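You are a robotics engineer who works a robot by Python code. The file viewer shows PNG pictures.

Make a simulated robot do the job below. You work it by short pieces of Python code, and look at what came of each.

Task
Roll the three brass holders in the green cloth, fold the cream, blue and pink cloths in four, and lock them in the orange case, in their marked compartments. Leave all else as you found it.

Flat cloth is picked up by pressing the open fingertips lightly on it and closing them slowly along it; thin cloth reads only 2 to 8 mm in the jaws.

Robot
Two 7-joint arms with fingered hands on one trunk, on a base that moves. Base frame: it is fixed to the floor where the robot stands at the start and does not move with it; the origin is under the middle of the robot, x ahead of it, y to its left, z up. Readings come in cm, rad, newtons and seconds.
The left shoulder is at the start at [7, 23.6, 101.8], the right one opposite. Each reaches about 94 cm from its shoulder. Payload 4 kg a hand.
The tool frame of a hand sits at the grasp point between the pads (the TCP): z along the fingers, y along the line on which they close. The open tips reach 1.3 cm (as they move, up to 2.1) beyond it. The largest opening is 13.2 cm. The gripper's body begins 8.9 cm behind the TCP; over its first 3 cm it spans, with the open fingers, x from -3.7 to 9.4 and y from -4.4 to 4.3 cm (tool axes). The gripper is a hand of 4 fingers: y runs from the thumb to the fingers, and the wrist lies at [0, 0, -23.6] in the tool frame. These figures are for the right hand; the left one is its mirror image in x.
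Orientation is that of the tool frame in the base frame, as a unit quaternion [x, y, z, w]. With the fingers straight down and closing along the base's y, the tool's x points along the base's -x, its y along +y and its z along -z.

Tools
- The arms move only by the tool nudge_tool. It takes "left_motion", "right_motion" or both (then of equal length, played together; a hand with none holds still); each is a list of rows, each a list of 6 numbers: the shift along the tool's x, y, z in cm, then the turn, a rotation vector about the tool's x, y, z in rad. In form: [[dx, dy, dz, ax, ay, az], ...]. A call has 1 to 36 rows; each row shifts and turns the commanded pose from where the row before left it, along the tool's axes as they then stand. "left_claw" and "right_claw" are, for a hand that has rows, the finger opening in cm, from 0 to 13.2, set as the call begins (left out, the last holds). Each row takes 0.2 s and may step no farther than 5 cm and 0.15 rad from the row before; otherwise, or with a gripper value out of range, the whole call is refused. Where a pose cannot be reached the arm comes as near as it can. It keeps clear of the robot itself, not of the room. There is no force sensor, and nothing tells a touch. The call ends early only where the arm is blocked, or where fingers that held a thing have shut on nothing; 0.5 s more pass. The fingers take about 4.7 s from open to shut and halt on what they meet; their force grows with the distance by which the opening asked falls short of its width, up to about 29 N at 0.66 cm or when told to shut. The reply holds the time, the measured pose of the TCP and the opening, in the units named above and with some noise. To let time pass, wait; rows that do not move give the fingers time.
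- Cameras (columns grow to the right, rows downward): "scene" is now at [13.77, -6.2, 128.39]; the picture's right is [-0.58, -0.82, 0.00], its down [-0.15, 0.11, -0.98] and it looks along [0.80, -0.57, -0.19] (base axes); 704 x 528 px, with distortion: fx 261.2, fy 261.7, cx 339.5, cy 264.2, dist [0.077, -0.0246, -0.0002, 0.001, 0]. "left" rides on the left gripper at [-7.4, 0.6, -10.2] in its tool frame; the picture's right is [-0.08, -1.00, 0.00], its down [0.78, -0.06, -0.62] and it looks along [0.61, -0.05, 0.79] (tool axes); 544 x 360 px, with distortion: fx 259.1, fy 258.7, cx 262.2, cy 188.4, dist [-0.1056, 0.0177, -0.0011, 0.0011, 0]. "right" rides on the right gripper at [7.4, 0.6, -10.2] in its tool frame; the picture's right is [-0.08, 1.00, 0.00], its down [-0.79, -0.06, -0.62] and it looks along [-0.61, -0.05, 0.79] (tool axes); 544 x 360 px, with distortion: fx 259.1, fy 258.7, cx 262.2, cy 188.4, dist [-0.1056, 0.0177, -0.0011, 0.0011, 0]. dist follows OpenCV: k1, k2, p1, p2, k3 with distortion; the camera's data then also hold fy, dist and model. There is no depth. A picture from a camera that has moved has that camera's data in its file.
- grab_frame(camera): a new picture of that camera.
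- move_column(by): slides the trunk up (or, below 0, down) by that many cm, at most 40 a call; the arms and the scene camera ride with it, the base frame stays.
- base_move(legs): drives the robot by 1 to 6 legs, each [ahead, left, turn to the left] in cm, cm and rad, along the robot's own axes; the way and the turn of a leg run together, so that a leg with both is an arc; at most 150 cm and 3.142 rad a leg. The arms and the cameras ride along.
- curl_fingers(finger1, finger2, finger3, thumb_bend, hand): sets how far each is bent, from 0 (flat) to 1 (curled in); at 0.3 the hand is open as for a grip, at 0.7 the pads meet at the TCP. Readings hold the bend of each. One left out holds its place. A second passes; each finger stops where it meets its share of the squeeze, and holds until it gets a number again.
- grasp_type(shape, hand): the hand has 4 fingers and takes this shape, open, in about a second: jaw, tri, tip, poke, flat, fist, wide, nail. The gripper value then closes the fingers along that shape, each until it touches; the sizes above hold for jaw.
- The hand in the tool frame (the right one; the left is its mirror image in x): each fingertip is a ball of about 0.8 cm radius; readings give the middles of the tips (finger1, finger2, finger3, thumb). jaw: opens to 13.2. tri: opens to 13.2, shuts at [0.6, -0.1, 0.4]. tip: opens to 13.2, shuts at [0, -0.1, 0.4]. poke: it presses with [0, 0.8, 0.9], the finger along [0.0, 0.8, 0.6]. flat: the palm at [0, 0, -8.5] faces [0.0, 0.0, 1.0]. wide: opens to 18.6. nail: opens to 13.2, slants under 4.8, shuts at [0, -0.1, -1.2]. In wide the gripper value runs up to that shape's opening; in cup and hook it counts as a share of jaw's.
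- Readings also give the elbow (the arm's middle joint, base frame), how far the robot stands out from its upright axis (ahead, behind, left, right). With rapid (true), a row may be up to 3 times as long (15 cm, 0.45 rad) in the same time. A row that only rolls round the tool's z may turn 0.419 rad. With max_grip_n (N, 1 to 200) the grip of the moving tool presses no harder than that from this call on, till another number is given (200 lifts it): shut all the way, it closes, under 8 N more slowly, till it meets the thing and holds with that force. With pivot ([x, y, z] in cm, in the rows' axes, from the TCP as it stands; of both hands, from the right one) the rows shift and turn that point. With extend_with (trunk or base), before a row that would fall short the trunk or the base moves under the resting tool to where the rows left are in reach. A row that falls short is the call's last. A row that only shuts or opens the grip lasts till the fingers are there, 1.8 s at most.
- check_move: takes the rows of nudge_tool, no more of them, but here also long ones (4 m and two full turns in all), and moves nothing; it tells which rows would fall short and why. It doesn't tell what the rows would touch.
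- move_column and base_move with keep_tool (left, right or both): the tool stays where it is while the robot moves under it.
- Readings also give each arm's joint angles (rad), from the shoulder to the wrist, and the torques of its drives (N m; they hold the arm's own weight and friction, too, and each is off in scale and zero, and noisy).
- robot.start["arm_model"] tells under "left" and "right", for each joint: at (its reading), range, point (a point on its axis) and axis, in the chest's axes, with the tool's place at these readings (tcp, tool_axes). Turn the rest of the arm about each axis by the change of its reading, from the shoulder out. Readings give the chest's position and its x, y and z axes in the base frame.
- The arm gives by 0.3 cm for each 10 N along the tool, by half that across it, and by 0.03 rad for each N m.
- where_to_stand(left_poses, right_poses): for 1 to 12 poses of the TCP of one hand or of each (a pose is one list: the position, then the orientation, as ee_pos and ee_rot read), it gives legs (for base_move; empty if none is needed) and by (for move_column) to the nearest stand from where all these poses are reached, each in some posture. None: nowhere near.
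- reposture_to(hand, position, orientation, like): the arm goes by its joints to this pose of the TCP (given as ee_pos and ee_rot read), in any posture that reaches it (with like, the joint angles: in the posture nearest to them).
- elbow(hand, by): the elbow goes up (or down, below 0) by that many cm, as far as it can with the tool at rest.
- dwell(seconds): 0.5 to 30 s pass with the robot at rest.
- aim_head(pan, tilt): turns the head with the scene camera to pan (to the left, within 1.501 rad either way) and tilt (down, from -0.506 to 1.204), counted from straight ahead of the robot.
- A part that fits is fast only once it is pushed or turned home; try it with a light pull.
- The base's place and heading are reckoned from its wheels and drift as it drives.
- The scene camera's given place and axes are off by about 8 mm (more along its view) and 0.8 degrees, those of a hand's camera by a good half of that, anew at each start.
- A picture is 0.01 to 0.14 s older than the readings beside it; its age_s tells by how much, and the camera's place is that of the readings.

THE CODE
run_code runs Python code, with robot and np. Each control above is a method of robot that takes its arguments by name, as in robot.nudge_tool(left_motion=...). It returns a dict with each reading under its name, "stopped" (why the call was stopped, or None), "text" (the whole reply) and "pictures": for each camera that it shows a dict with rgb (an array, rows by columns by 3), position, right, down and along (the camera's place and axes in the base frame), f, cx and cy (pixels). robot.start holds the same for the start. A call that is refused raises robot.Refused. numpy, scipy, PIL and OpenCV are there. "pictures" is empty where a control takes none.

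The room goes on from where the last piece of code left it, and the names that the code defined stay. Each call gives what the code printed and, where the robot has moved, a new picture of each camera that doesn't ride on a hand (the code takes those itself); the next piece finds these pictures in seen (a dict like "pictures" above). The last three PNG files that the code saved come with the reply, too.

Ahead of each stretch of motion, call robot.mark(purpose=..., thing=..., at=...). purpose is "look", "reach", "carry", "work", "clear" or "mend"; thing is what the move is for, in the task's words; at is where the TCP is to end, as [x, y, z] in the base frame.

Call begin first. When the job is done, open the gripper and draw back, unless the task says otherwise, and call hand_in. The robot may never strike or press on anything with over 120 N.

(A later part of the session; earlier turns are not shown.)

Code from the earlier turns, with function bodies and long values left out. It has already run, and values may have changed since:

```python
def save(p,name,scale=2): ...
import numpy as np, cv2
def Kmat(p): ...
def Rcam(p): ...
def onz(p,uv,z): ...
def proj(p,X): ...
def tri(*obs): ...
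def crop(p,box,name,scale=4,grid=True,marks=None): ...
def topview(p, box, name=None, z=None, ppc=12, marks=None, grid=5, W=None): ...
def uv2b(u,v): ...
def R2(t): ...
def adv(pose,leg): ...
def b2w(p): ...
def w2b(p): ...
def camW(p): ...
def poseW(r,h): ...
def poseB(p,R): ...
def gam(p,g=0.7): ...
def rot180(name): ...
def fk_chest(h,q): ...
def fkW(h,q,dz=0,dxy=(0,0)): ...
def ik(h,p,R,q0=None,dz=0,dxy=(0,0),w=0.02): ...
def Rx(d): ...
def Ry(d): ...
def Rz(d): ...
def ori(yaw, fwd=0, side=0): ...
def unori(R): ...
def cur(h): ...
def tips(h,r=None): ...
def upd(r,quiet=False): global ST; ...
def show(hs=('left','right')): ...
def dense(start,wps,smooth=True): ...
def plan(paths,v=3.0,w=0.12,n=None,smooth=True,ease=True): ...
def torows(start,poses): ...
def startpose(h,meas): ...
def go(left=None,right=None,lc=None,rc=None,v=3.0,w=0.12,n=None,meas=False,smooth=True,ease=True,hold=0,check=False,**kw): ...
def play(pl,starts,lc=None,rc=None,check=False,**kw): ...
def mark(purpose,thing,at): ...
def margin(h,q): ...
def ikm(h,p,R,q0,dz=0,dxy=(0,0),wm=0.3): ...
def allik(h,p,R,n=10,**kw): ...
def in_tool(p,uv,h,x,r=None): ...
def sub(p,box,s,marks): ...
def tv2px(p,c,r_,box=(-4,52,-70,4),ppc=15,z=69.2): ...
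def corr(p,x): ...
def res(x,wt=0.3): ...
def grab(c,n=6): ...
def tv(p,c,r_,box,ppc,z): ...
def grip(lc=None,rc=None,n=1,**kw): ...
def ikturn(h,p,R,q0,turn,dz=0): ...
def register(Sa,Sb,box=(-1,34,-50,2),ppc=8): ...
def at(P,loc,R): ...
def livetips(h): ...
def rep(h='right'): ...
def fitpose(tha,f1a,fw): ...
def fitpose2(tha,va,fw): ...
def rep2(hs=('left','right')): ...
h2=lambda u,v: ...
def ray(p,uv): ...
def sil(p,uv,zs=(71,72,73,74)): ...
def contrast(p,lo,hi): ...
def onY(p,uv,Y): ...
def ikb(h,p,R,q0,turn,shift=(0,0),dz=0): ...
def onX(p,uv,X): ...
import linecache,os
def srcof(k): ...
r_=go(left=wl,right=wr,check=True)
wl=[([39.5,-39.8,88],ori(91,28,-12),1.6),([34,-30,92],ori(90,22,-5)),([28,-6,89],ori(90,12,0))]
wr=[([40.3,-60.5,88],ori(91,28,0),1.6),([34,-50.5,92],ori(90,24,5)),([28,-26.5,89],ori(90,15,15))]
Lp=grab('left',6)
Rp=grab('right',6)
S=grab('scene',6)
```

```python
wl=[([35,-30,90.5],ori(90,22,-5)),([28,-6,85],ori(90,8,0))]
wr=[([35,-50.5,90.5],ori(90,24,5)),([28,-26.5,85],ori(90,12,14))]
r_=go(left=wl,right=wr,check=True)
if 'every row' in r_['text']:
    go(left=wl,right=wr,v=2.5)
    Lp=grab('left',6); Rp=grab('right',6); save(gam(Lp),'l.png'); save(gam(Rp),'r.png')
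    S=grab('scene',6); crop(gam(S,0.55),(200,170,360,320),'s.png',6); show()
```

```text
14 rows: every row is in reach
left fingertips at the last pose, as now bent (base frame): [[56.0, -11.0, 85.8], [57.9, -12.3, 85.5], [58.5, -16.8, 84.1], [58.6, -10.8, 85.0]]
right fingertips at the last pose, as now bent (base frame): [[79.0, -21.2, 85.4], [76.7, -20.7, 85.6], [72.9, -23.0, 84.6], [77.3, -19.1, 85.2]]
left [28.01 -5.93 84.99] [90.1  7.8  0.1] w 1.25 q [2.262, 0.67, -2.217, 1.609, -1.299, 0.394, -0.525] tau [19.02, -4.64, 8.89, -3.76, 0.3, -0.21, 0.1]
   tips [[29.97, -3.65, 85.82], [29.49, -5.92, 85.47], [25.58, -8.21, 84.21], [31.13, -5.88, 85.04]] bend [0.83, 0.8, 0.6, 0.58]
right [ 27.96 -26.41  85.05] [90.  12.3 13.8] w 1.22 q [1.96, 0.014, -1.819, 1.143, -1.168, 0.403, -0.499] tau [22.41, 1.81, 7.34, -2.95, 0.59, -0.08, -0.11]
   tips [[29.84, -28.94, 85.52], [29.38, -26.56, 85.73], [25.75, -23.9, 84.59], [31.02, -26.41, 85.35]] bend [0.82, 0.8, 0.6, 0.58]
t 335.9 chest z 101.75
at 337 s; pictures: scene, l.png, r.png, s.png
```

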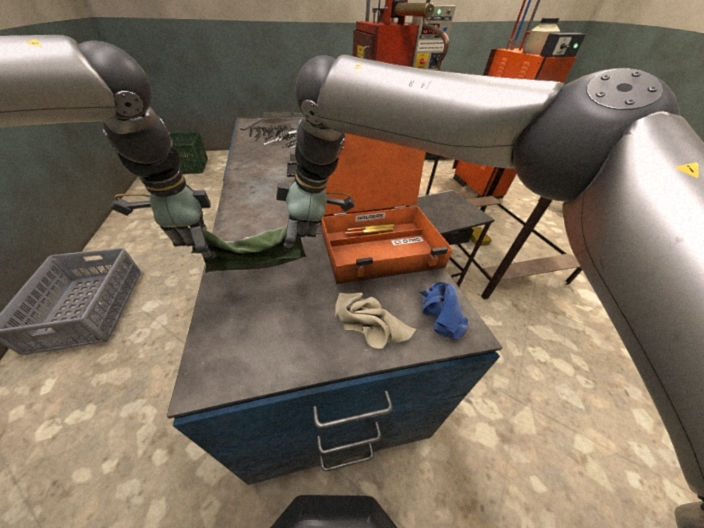

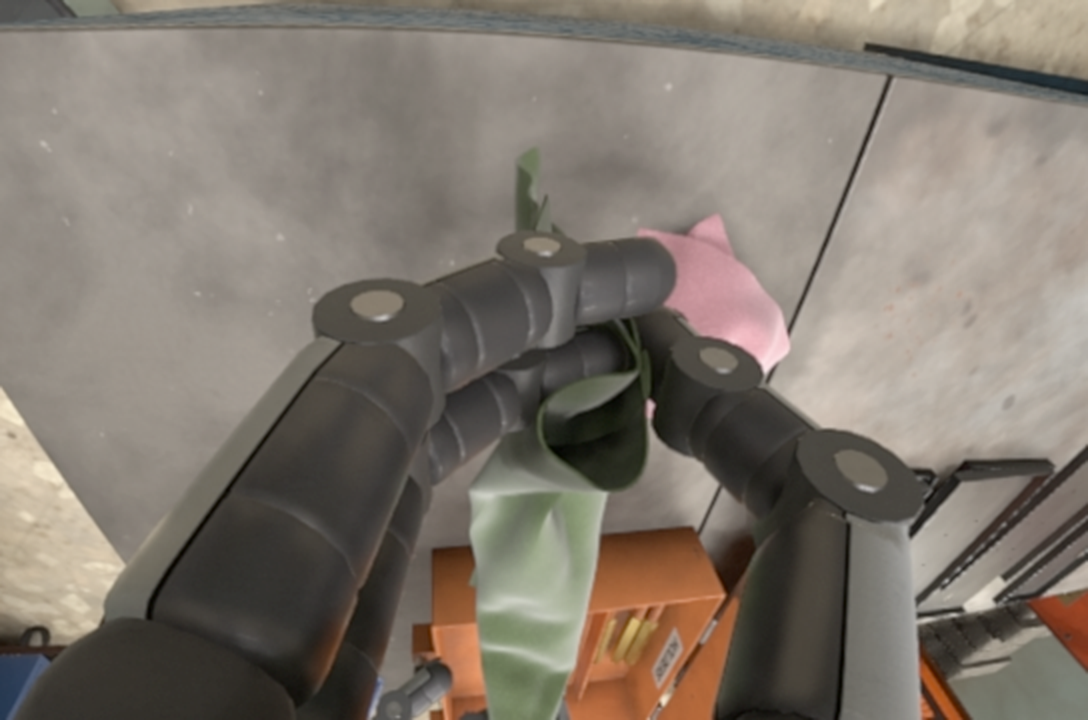

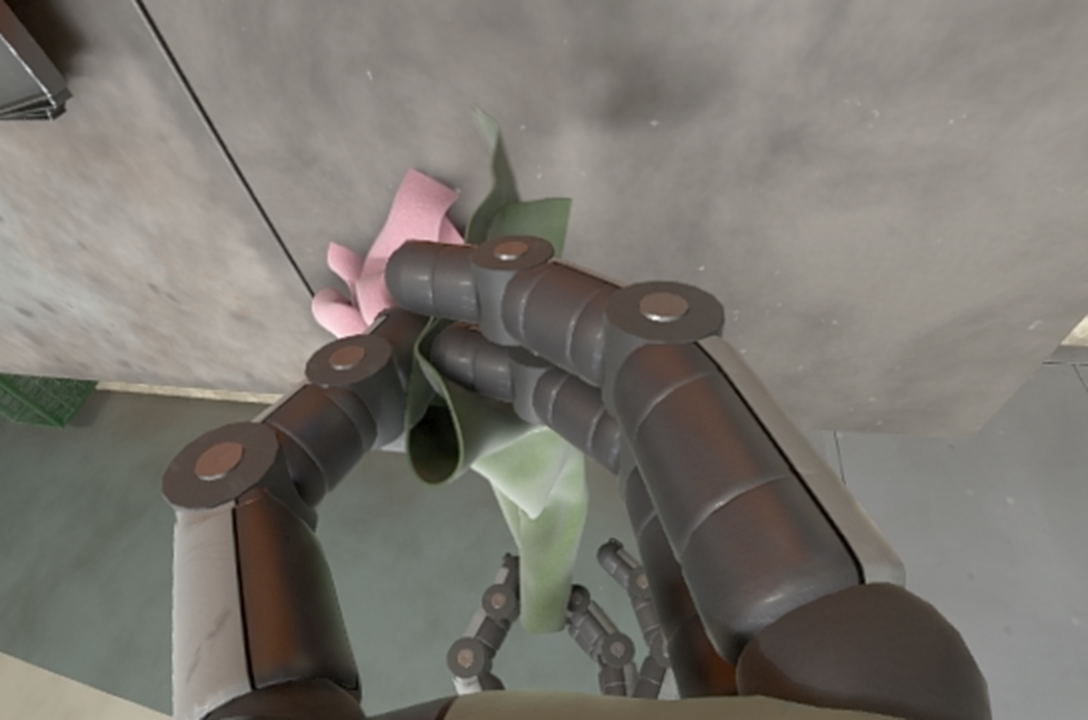

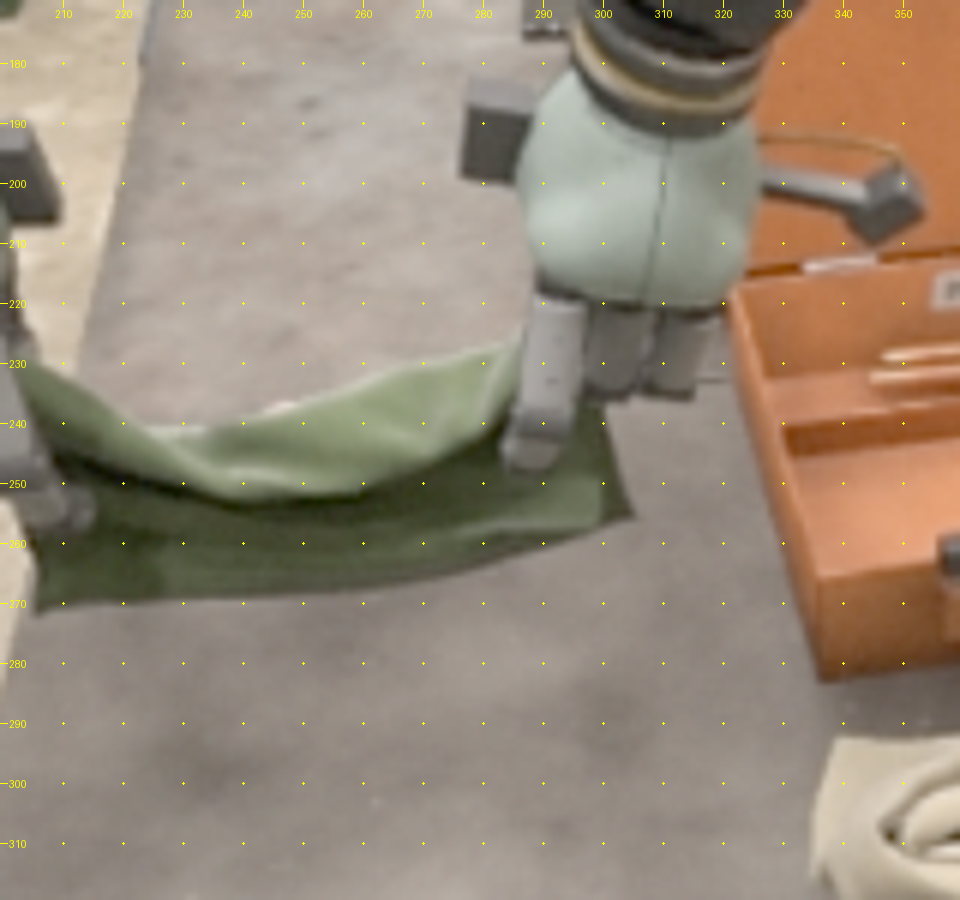

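```python
print('far L',tri((S,(205,271.3)),(Lp,h2(536,148))))
print('far R',tri((S,(305,256)),(Rp,h2(477,107))))
print('near R',tri((S,(299,257)),(Rp,h2(571,198))))
print('near L?',[onY(Lp,h2(546,197),y).round(1).tolist() for y in (-3,-4,-5)])
print('mid hem',[onX(S,(250,269),x).round(1).tolist() for x in (28,30)],'loop',[onX(S,(245,252.5),x).round(1).tolist() for x in (27,28)],[onX(S,(240,240),x).round(1).tolist() for x in (30,31)])
crop(contrast(S,0,70),(195,215,315,285),'s.png',9)
```

```text
far L (array([29.42, -3.65, 75.86]), [0.2, 0.6])
far R (array([ 31.32, -28.06,  75.52]), [0.0, 0.0])
near R (array([ 27.65, -26.46,  78.69]), [0.2, 0.8])
near L? [[28.4, -3.0, 83.2], [29.1, -4.0, 80.1], [29.7, -5.0, 77.1]]
mid hem [[28.0, -14.3, 76.2], [30.0, -13.8, 74.4]] loop [[27.0, -14.6, 82.4], [28.0, -14.3, 81.6]] [[30.0, -13.6, 83.8], [31.0, -13.4, 83.1]]
at 337 s; pictures: s.png
```

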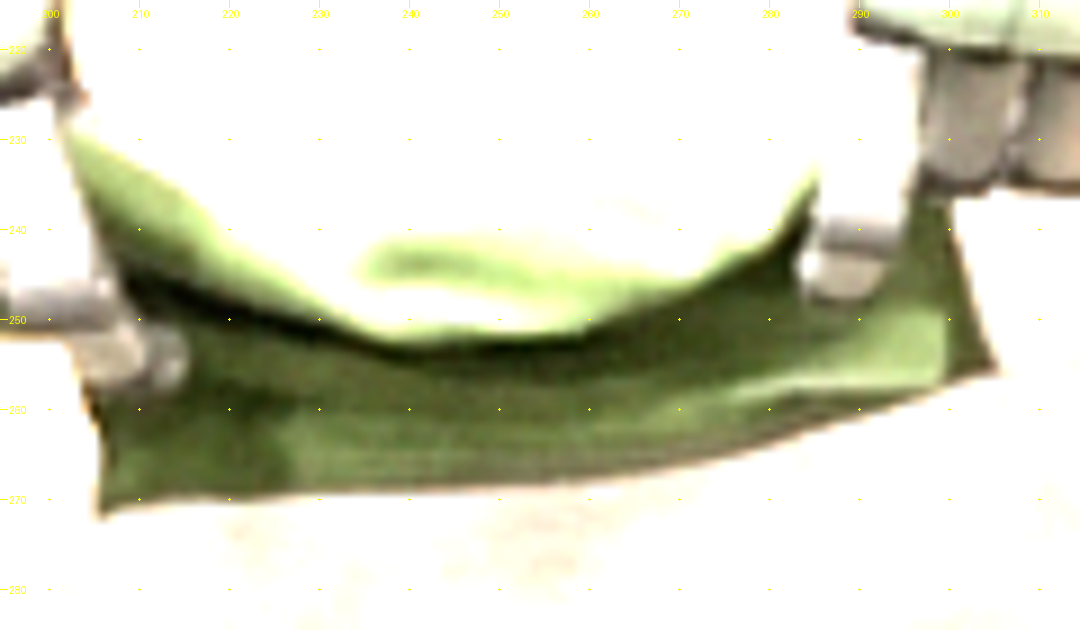

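```python
mark('mend','lay the green cloth flat again',[20,-16,73.6])
P=[((30,79.8),5,10),((24,77.8),-3,7),((19.5,77.7),-10,4),((20.6,75.8),-10,3),((22.2,74.0),-8,2)]
pin=np.array([0,-2.25,-0.1])
wl=[(at([x,-6,z],pin,ori(90,f)),ori(90,f)) for (x,z),f,sd in P]
wr=[(at([x,-26.3,z],pin,ori(90,f,sd)),ori(90,f,sd)) for (x,z),f,sd in P]
r_=go(left=wl,right=wr,check=True)
if 'every row' in r_['text']:
    go(left=wl,right=wr,v=1.2)
    Lp=grab('left',6); Rp=grab('right',6); save(gam(Lp),'l.png'); save(gam(Rp),'r.png')
    S=grab('scene',6); crop(gam(S,0.55),(180,220,340,360),'s.png',6); show()
```

```text
8 rows: every row is in reach
left fingertips at the last pose, as now bent (base frame): [[52.9, -18.2, 74.5], [54.7, -19.6, 74.3], [55.2, -24.2, 74.0], [55.3, -18.2, 73.4]]
right fingertips at the last pose, as now bent (base frame): [[75.6, -28.3, 74.4], [73.3, -27.8, 74.3], [69.6, -30.5, 74.1], [73.9, -26.4, 73.4]]
left [19.96 -5.94 74.18] [90.1 -8.  -0.3] w 1.25 q [2.082, 0.702, -2.243, 1.703, -1.26, 0.461, -0.468] tau [19.86, -3.02, 9.03, -2.56, 0.06, 0.12, 0.14]
   tips [[22.08, -3.65, 74.43], [21.53, -5.93, 74.23], [17.42, -8.22, 74.11], [22.98, -5.89, 73.37]] bend [0.83, 0.8, 0.6, 0.58]
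right [ 19.98 -26.22  74.24] [90.2 -8.   1.7] w 1.22 q [1.929, -0.255, -2.178, 1.014, -1.18, 0.789, -0.492] tau [21.91, 4.2, 5.07, -3.84, 0.04, 0.09, -0.06]
   tips [[22.11, -28.56, 74.51], [21.56, -26.2, 74.39], [17.54, -23.89, 74.1], [22.95, -26.1, 73.45]] bend [0.82, 0.8, 0.6, 0.58]
t 341.6 chest z 101.71
at 343 s; pictures: scene, l.png, r.png, s.png
```

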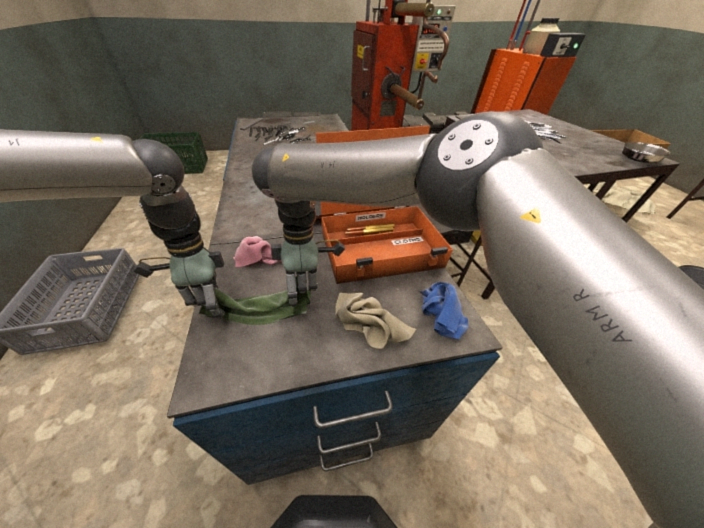

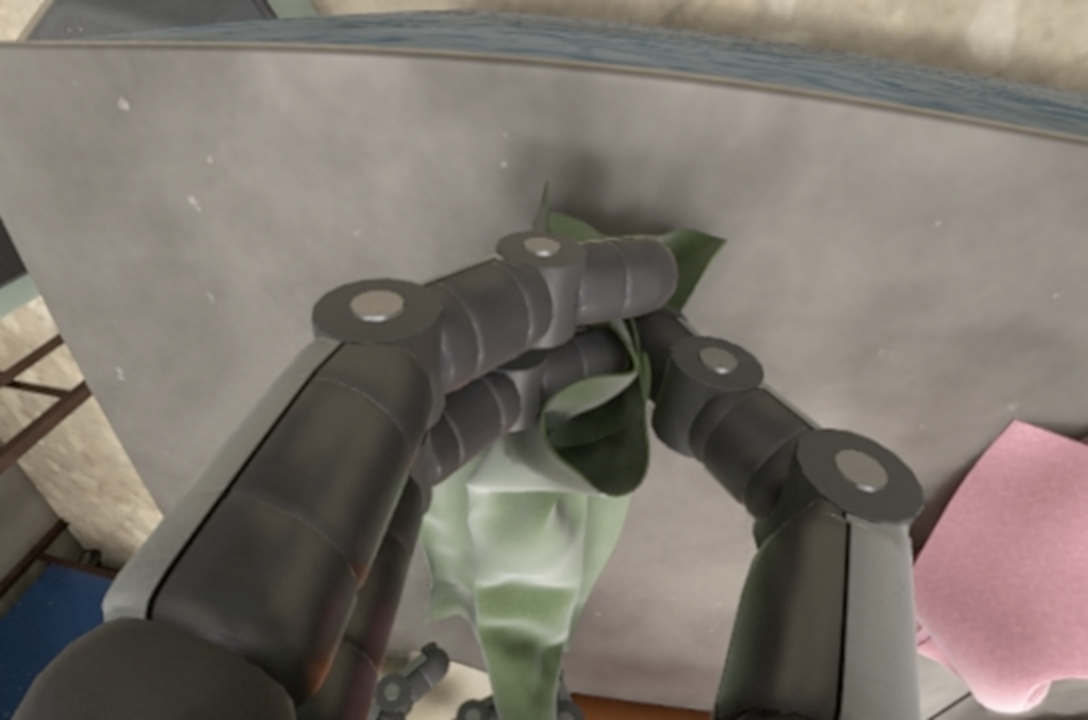

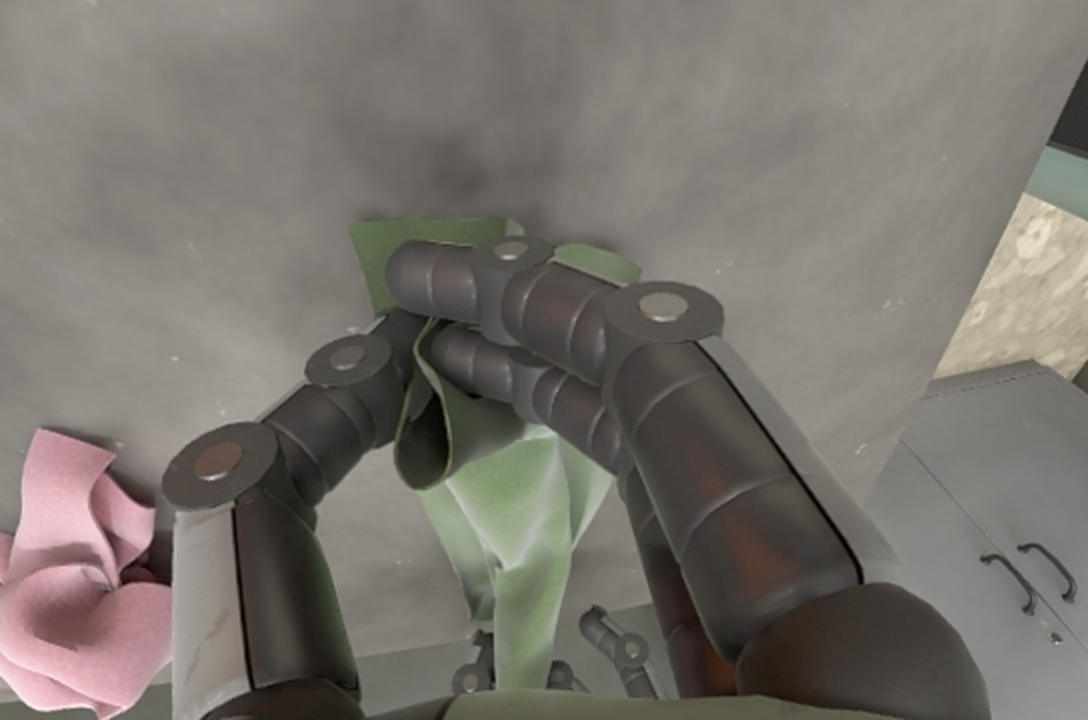

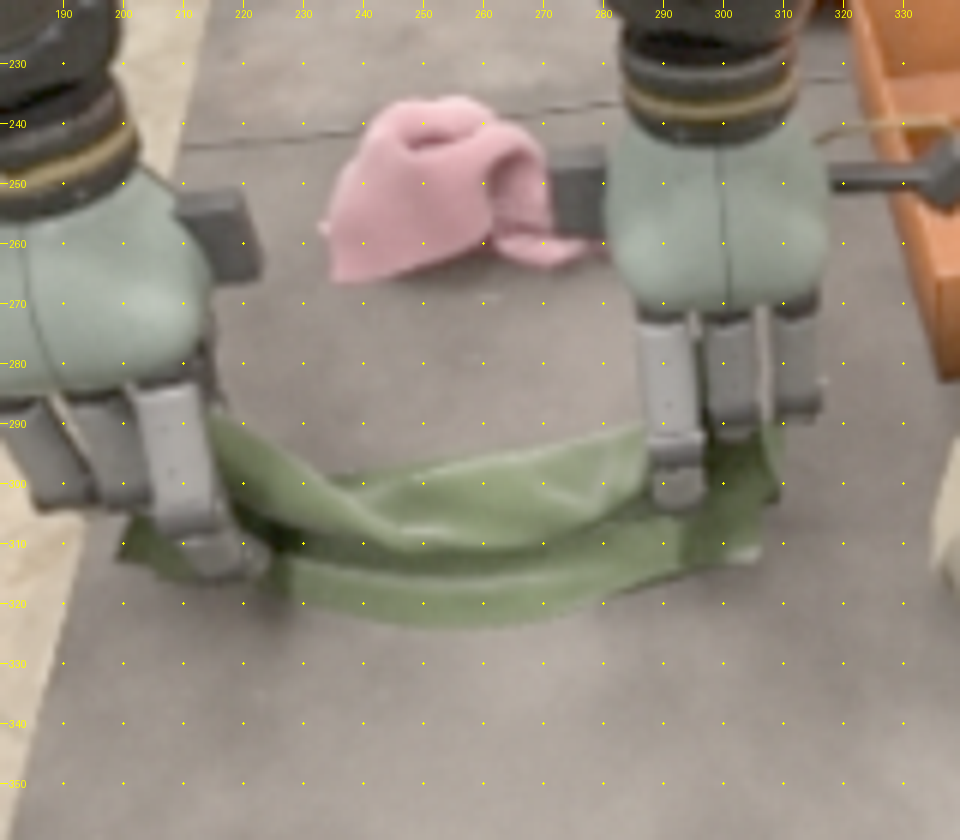

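```python
Rl=ori(90,-2.5); Rr=ori(90,-1.5,0)
r_=go(left=[([19.4,-6.3,71.55],Rl)],right=[([19.4,-25.9,71.3],Rr)],v=0.7); rep2()
Lp=grab('left',3); Rp=grab('right',3); save(gam(Lp),'l.png'); save(gam(Rp),'r.png')
```

```text
left cmd z 71.55 meas [19.46 -6.38 71.75] [90.2 -1.8 -0.3] w 1.25 tau [17.07, -2.53, 7.09, -1.61, 0.08, 0.27, -0.02] tips z [72.22 71.97 71.4  71.27]
right cmd z 71.30 meas [ 19.37 -25.92  71.44] [89.9 -1.2  0.2] w 1.22 tau [19.92, 2.66, 5.63, -3.48, 0.18, 0.06, -0.1] tips z [72.02 71.78 70.95 71.01]
at 345 s; pictures: scene, l.png, r.png
```

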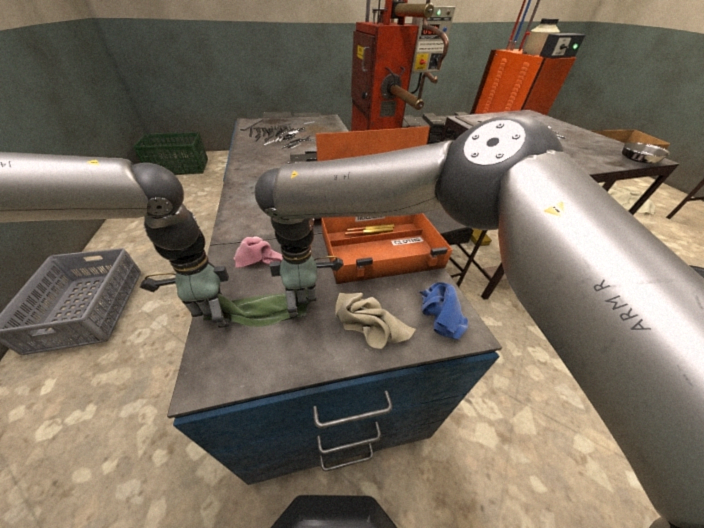

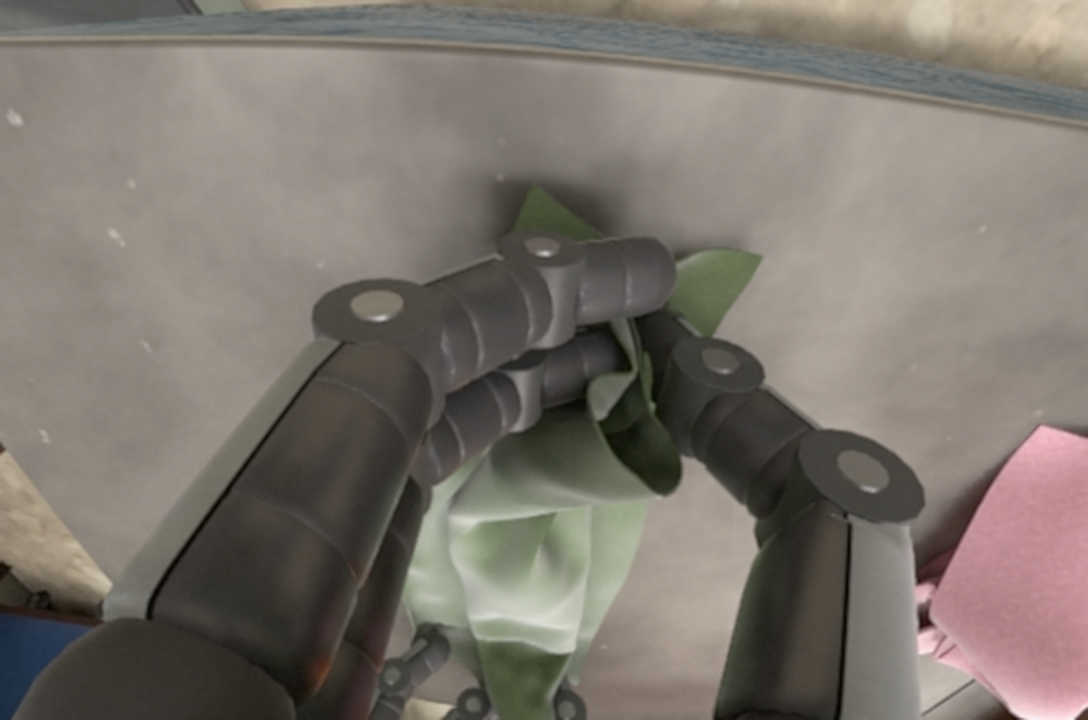

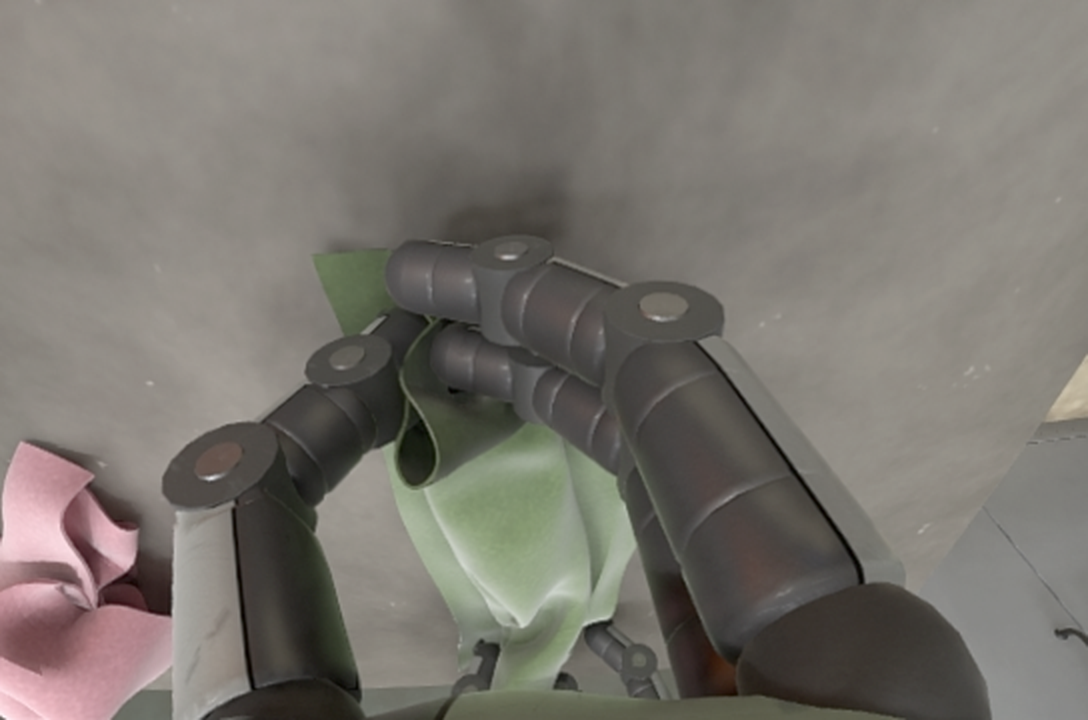

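```python
mark('mend','spread the green cloth flat',[18,-16,71.2])
Rl=ori(90,-1.5); Rr=ori(90,-0.7,0)
go(left=[([19.2,-6.6,71.33],Rl,0.08),([18.2,-6.6,71.3],Rl,0.052)],right=[([19.2,-25.6,71.08],Rr,0.08),([18.2,-25.6,71.05],Rr,0.052)],lc=13.2,rc=13.2,ease=False,smooth=False); rep2()
Lp=grab('left',3); Rp=grab('right',3); save(gam(Lp),'l.png'); save(gam(Rp),'r.png')
S=grab('scene',6); crop(gam(S,0.55),(170,230,340,380),'s.png',6)
```

```text
left cmd z 71.30 meas [18.36 -6.72 71.5 ] [90.  -0.6 -0.1] w 13.12 tau [16.29, -3.0, 6.67, -1.38, -0.28, 0.62, 0.0] tips z [71.12 70.99 72.85 71.12]
right cmd z 71.05 meas [ 18.23 -25.61  71.18] [89.8 -0.4  0. ] w 13.18 tau [18.91, 3.25, 6.13, -2.39, -0.16, 0.29, -0.1] tips z [70.72 70.69 72.61 70.7 ]
at 350 s; pictures: scene, l.png, r.png, s.png
```

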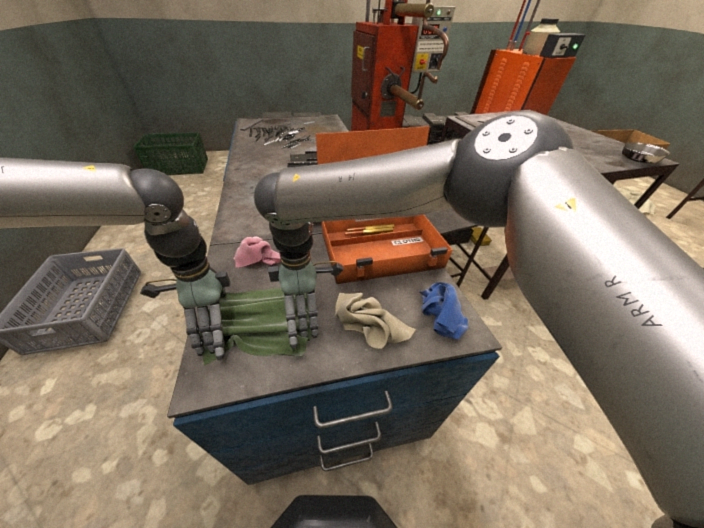

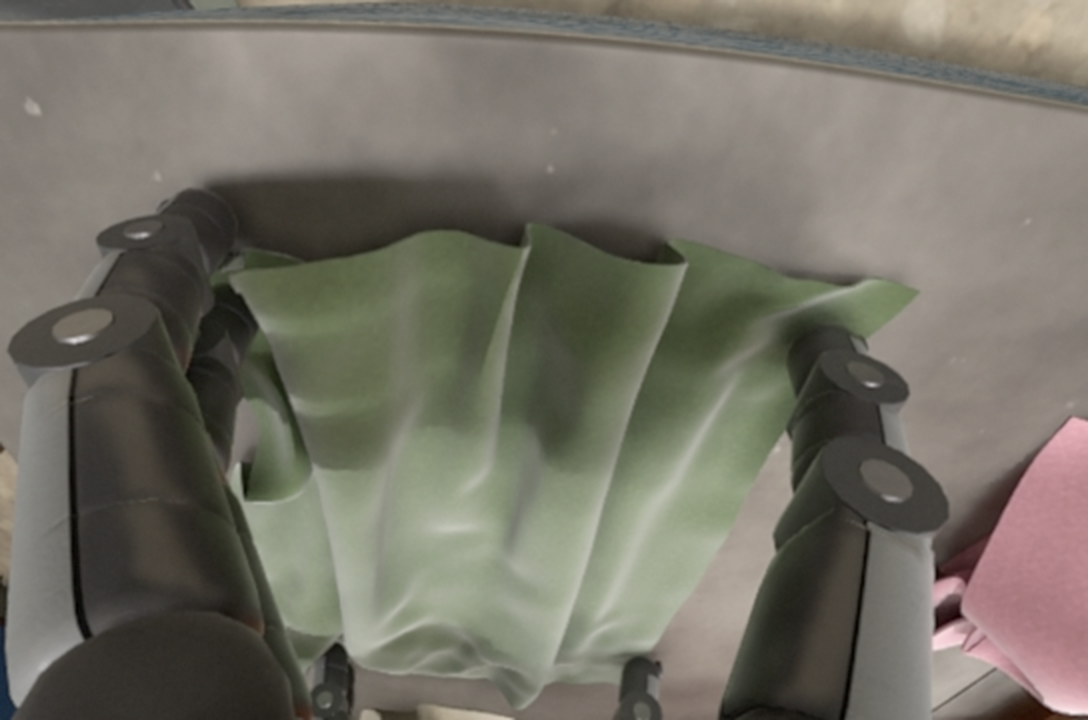

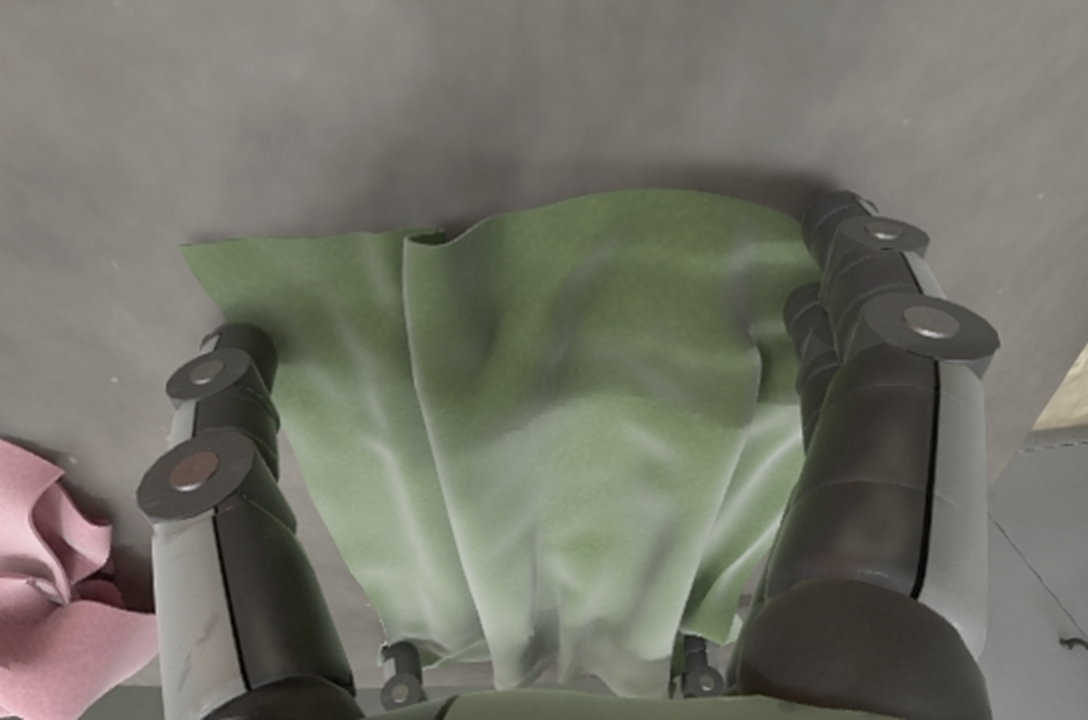

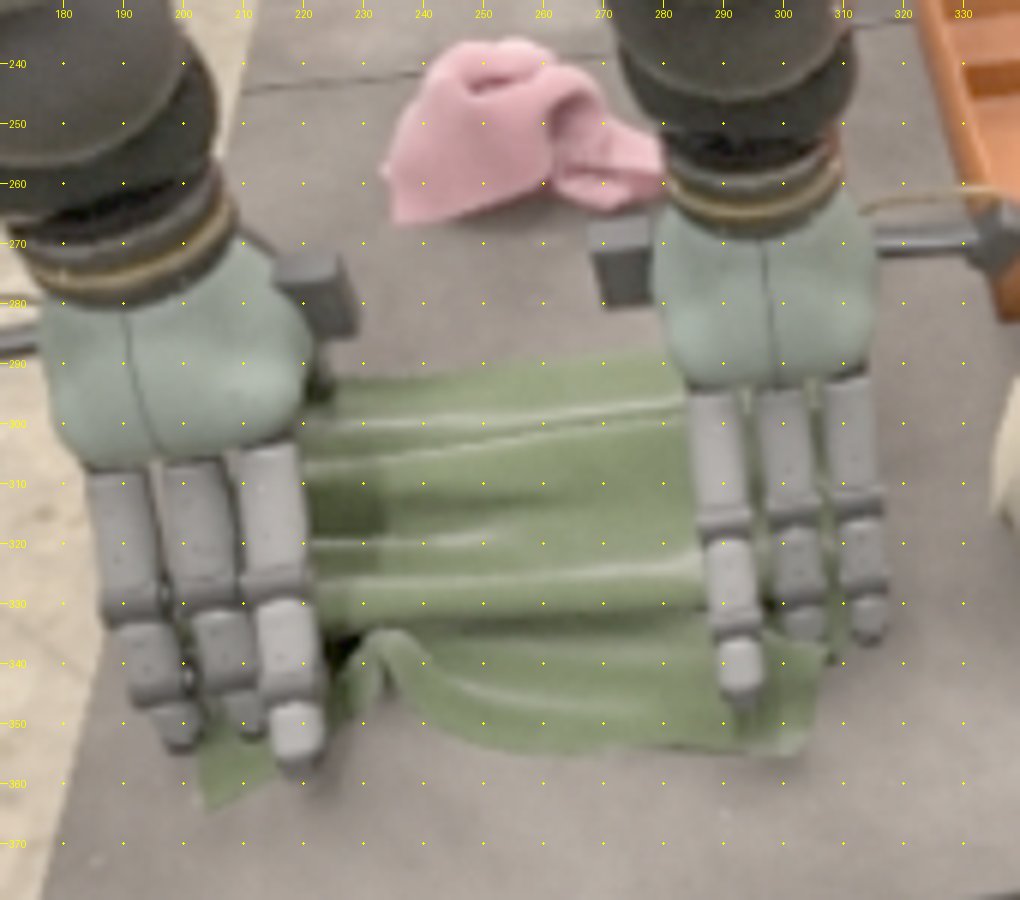

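```python
mark('mend','spread the green cloth flat',[13,-16,72.4])
ft=np.array([0,7.38,0.5])
def fp(x,y,z,f): R=ori(90,f); return (at([x,y,z],ft,R),R)
go(left=[fp(10.5,-6.6,70.85,7),fp(6.2,-6.3,70.85,8),fp(6.0,-6.3,73.5,8)],right=[fp(10.5,-25.6,70.58,7),fp(6.2,-25.9,70.58,8),fp(6.0,-25.9,73.3,8)],v=1.0,w=0.07,smooth=False); rep2()
Lp=grab('left',3); Rp=grab('right',3); save(gam(Lp),'l.png'); save(gam(Rp),'r.png')
S=grab('scene',6); crop(gam(S,0.55),(160,250,340,410),'s.png',6)
```

```text
left cmd z 75.02 meas [13.28 -6.34 75.  ] [89.9  7.8 -0.2] w 13.18 tau [15.0, -5.16, 8.15, -2.24, 0.24, -0.1, 0.01] tips z [73.54 73.46 74.84 75.57]
right cmd z 74.82 meas [ 13.2  -25.83  74.83] [90.   7.9  0.3] w 13.12 tau [18.78, 3.51, 7.78, -2.54, -0.02, -0.3, -0.12] tips z [73.29 73.27 74.77 75.64]
at 353 s; pictures: scene, l.png, r.png, s.png
```

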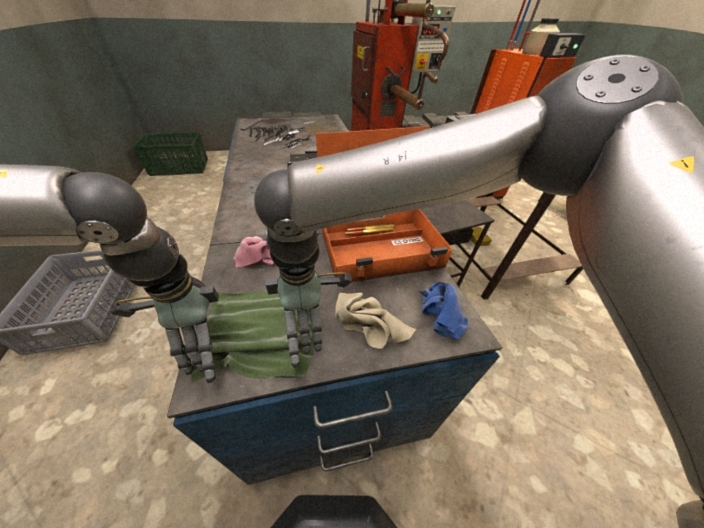

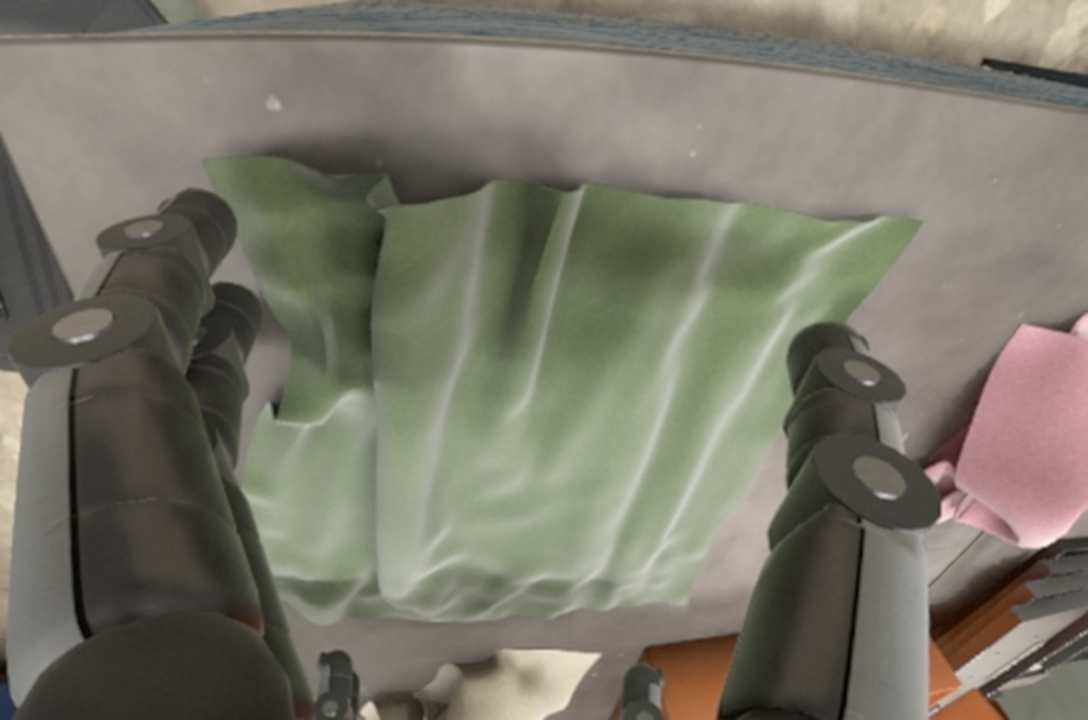

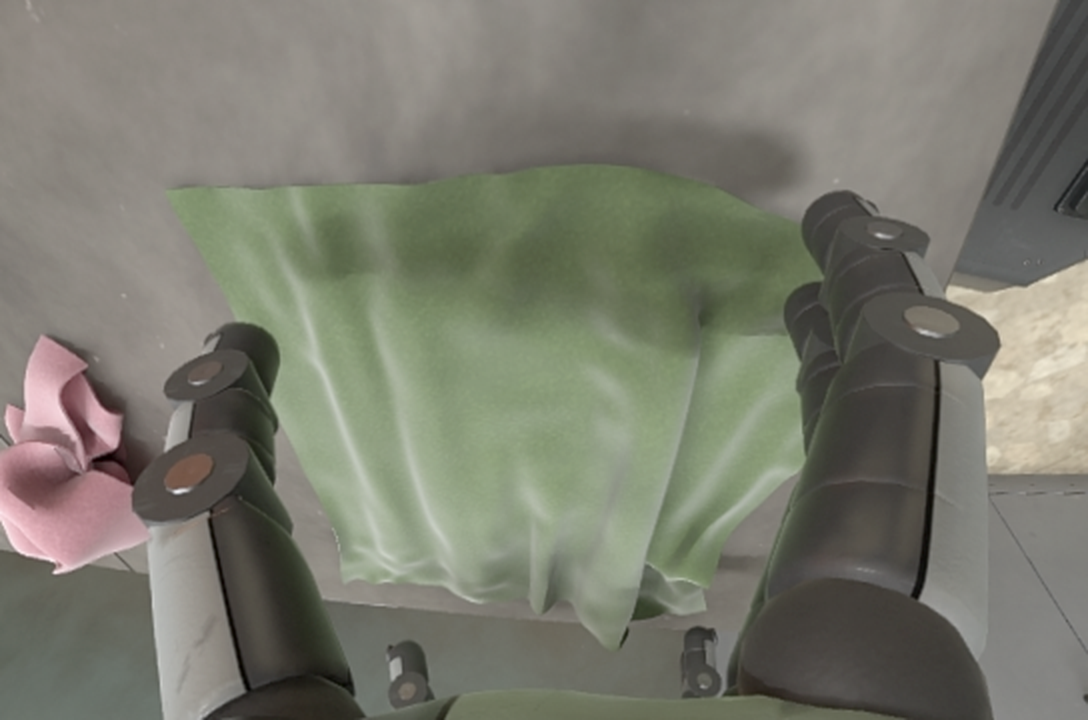

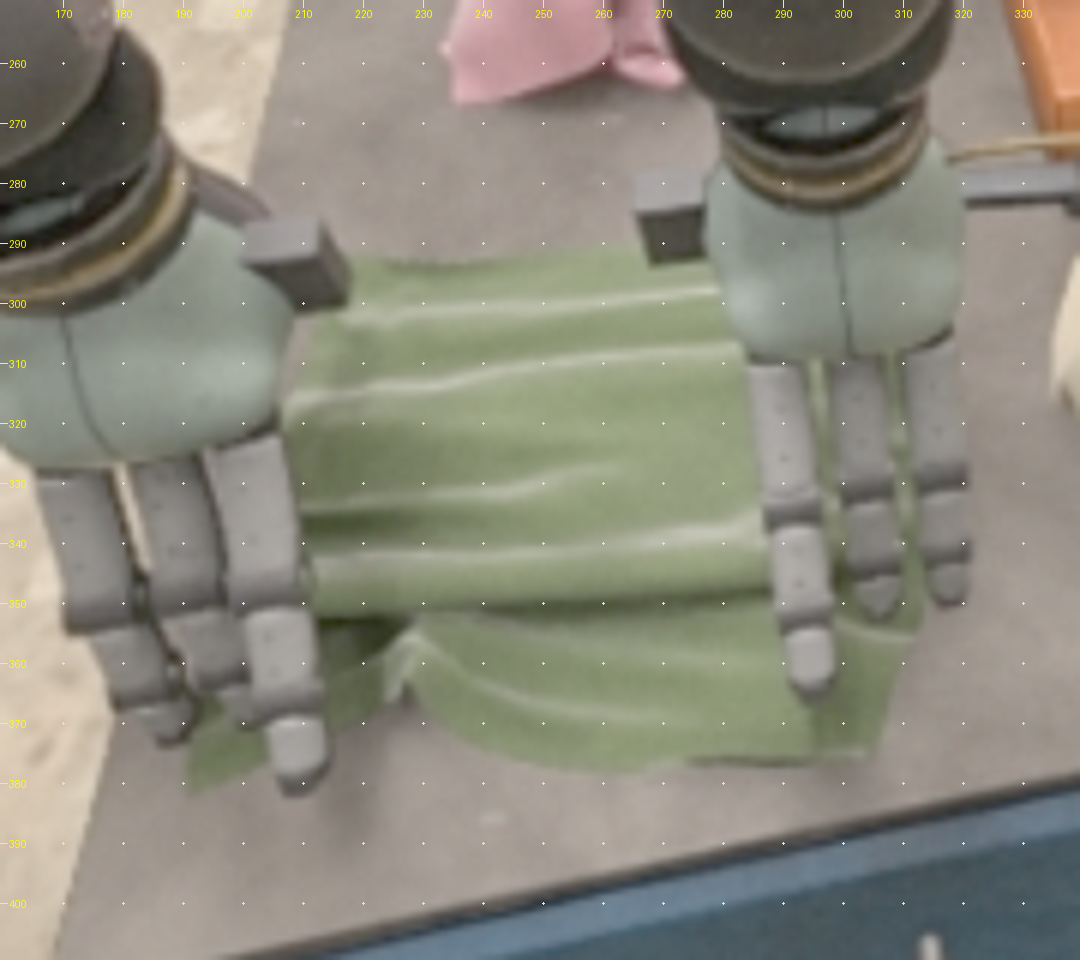

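```python
fs=sorted(os.listdir('/workdir/runs/start0/pics')); print(len(fs),fs[-6:])
def camat(p0,h,pose,r0=None):
    # camera p0 (taken at the present pose of hand h) moved to another hand pose
    p,R=cur(h); q=dict(p0); T=pose[1]@R.T
    q['position']=pose[0]+T@(np.array(p0['position'])-p)
    for k in ('right','down','along'): q[k]=T@np.array(p0[k])
    return q
Lq=camat(Lp,'left',(np.array([39.43,-39.82,88.09]),ori(91,28.1,-12))); Rq=camat(Rp,'right',(np.array([40.32,-60.44,88.06]),ori(91.2,28.6,0.2)))
print('L near cu',onz(Lq,h2(400,114),71.5).round(2),'mid',onz(Lq,h2(452,135),71.5).round(2),'back',onz(Lq,h2(490,146),71.5).round(2),'near joint',onz(Lq,h2(401,229),71.9).round(2))
print('R brass',[onz(Rq,h2(*u),71.9).round(2).tolist() for u in [(638,221),(595,205),(564,184)]])
print('div',onz(Lq,h2(388,110),73).round(2),onz(Rq,h2(650,221),73).round(2),'wall',onz(Lq,h2(500,130),70.7).round(2),onz(Rq,h2(548,150),70.7).round(2))
for b,d,pp in ((0.3,(888,231),(939,323)),(0.49,(795,229),(921,319)),(0.57,(731,226),(868,309)),(0.62,(700,227),(836,305)),(0.72,(590,233),(725,301)),(0.77,(560,240),(707,302)),(0.82,(510,250),(663,307))):
    print(b,np.round(in_tool(Rp,h2(*d),'right',3.2),2)[1:],np.round(in_tool(Rp,h2(*pp),'right',3.3),2)[1:])
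for b,d,pp in ((0.3,(204,373),(192,470)),(0.49,(300,365),(178,480)),(0.58,(347,357),(220,460)),(0.7,(447,349),(311,436))):
    print('th',b,np.round(in_tool(Rp,h2(*d),'right',0.9),2)[1:],np.round(in_tool(Rp,h2(*pp),'right',1.0),2)[1:])
```

```text
2618 ['997_left.json', '997_left.png', '998_left.json', '998_left.png', '999_left.json', '999_left.png']
L near cu [ 41.39 -41.43  71.5 ] mid [ 44.08 -42.51  71.5 ] back [ 46.27 -43.15  71.5 ] near joint [ 41.54 -47.46  71.9 ]
R brass [[42.61, -57.31, 71.9], [45.0, -57.85, 71.9], [46.79, -58.78, 71.9]]
div [ 40.39 -40.61  73.  ] [ 41.67 -57.86  73.  ] wall [ 47.12 -42.67  70.7 ] [ 48.29 -60.14  70.7 ]
0.3 [ 7.07 -1.6 ] [ 5.91 -4.84]
0.49 [ 5.37 -1.34] [ 5.72 -4.72]
0.57 [ 4.24 -1.05] [ 5.11 -4.4 ]
0.62 [ 3.64 -1.02] [ 4.71 -4.25]
0.72 [ 1.54 -0.99] [ 3.19 -3.97]
0.77 [ 0.95 -1.22] [ 2.92 -3.97]
0.82 [ 0.01 -1.51] [ 2.27 -4.04]
th 0.3 [-7.18 -1.54] [-5.78 -4.61]
th 0.49 [-4.86 -1.48] [-5.94 -4.84]
th 0.58 [-3.82 -1.3 ] [-5.33 -4.39]
th 0.7 [-1.58 -1.25] [-3.77 -3.88]
at 353 s; pictures: none, as the robot has not moved
```

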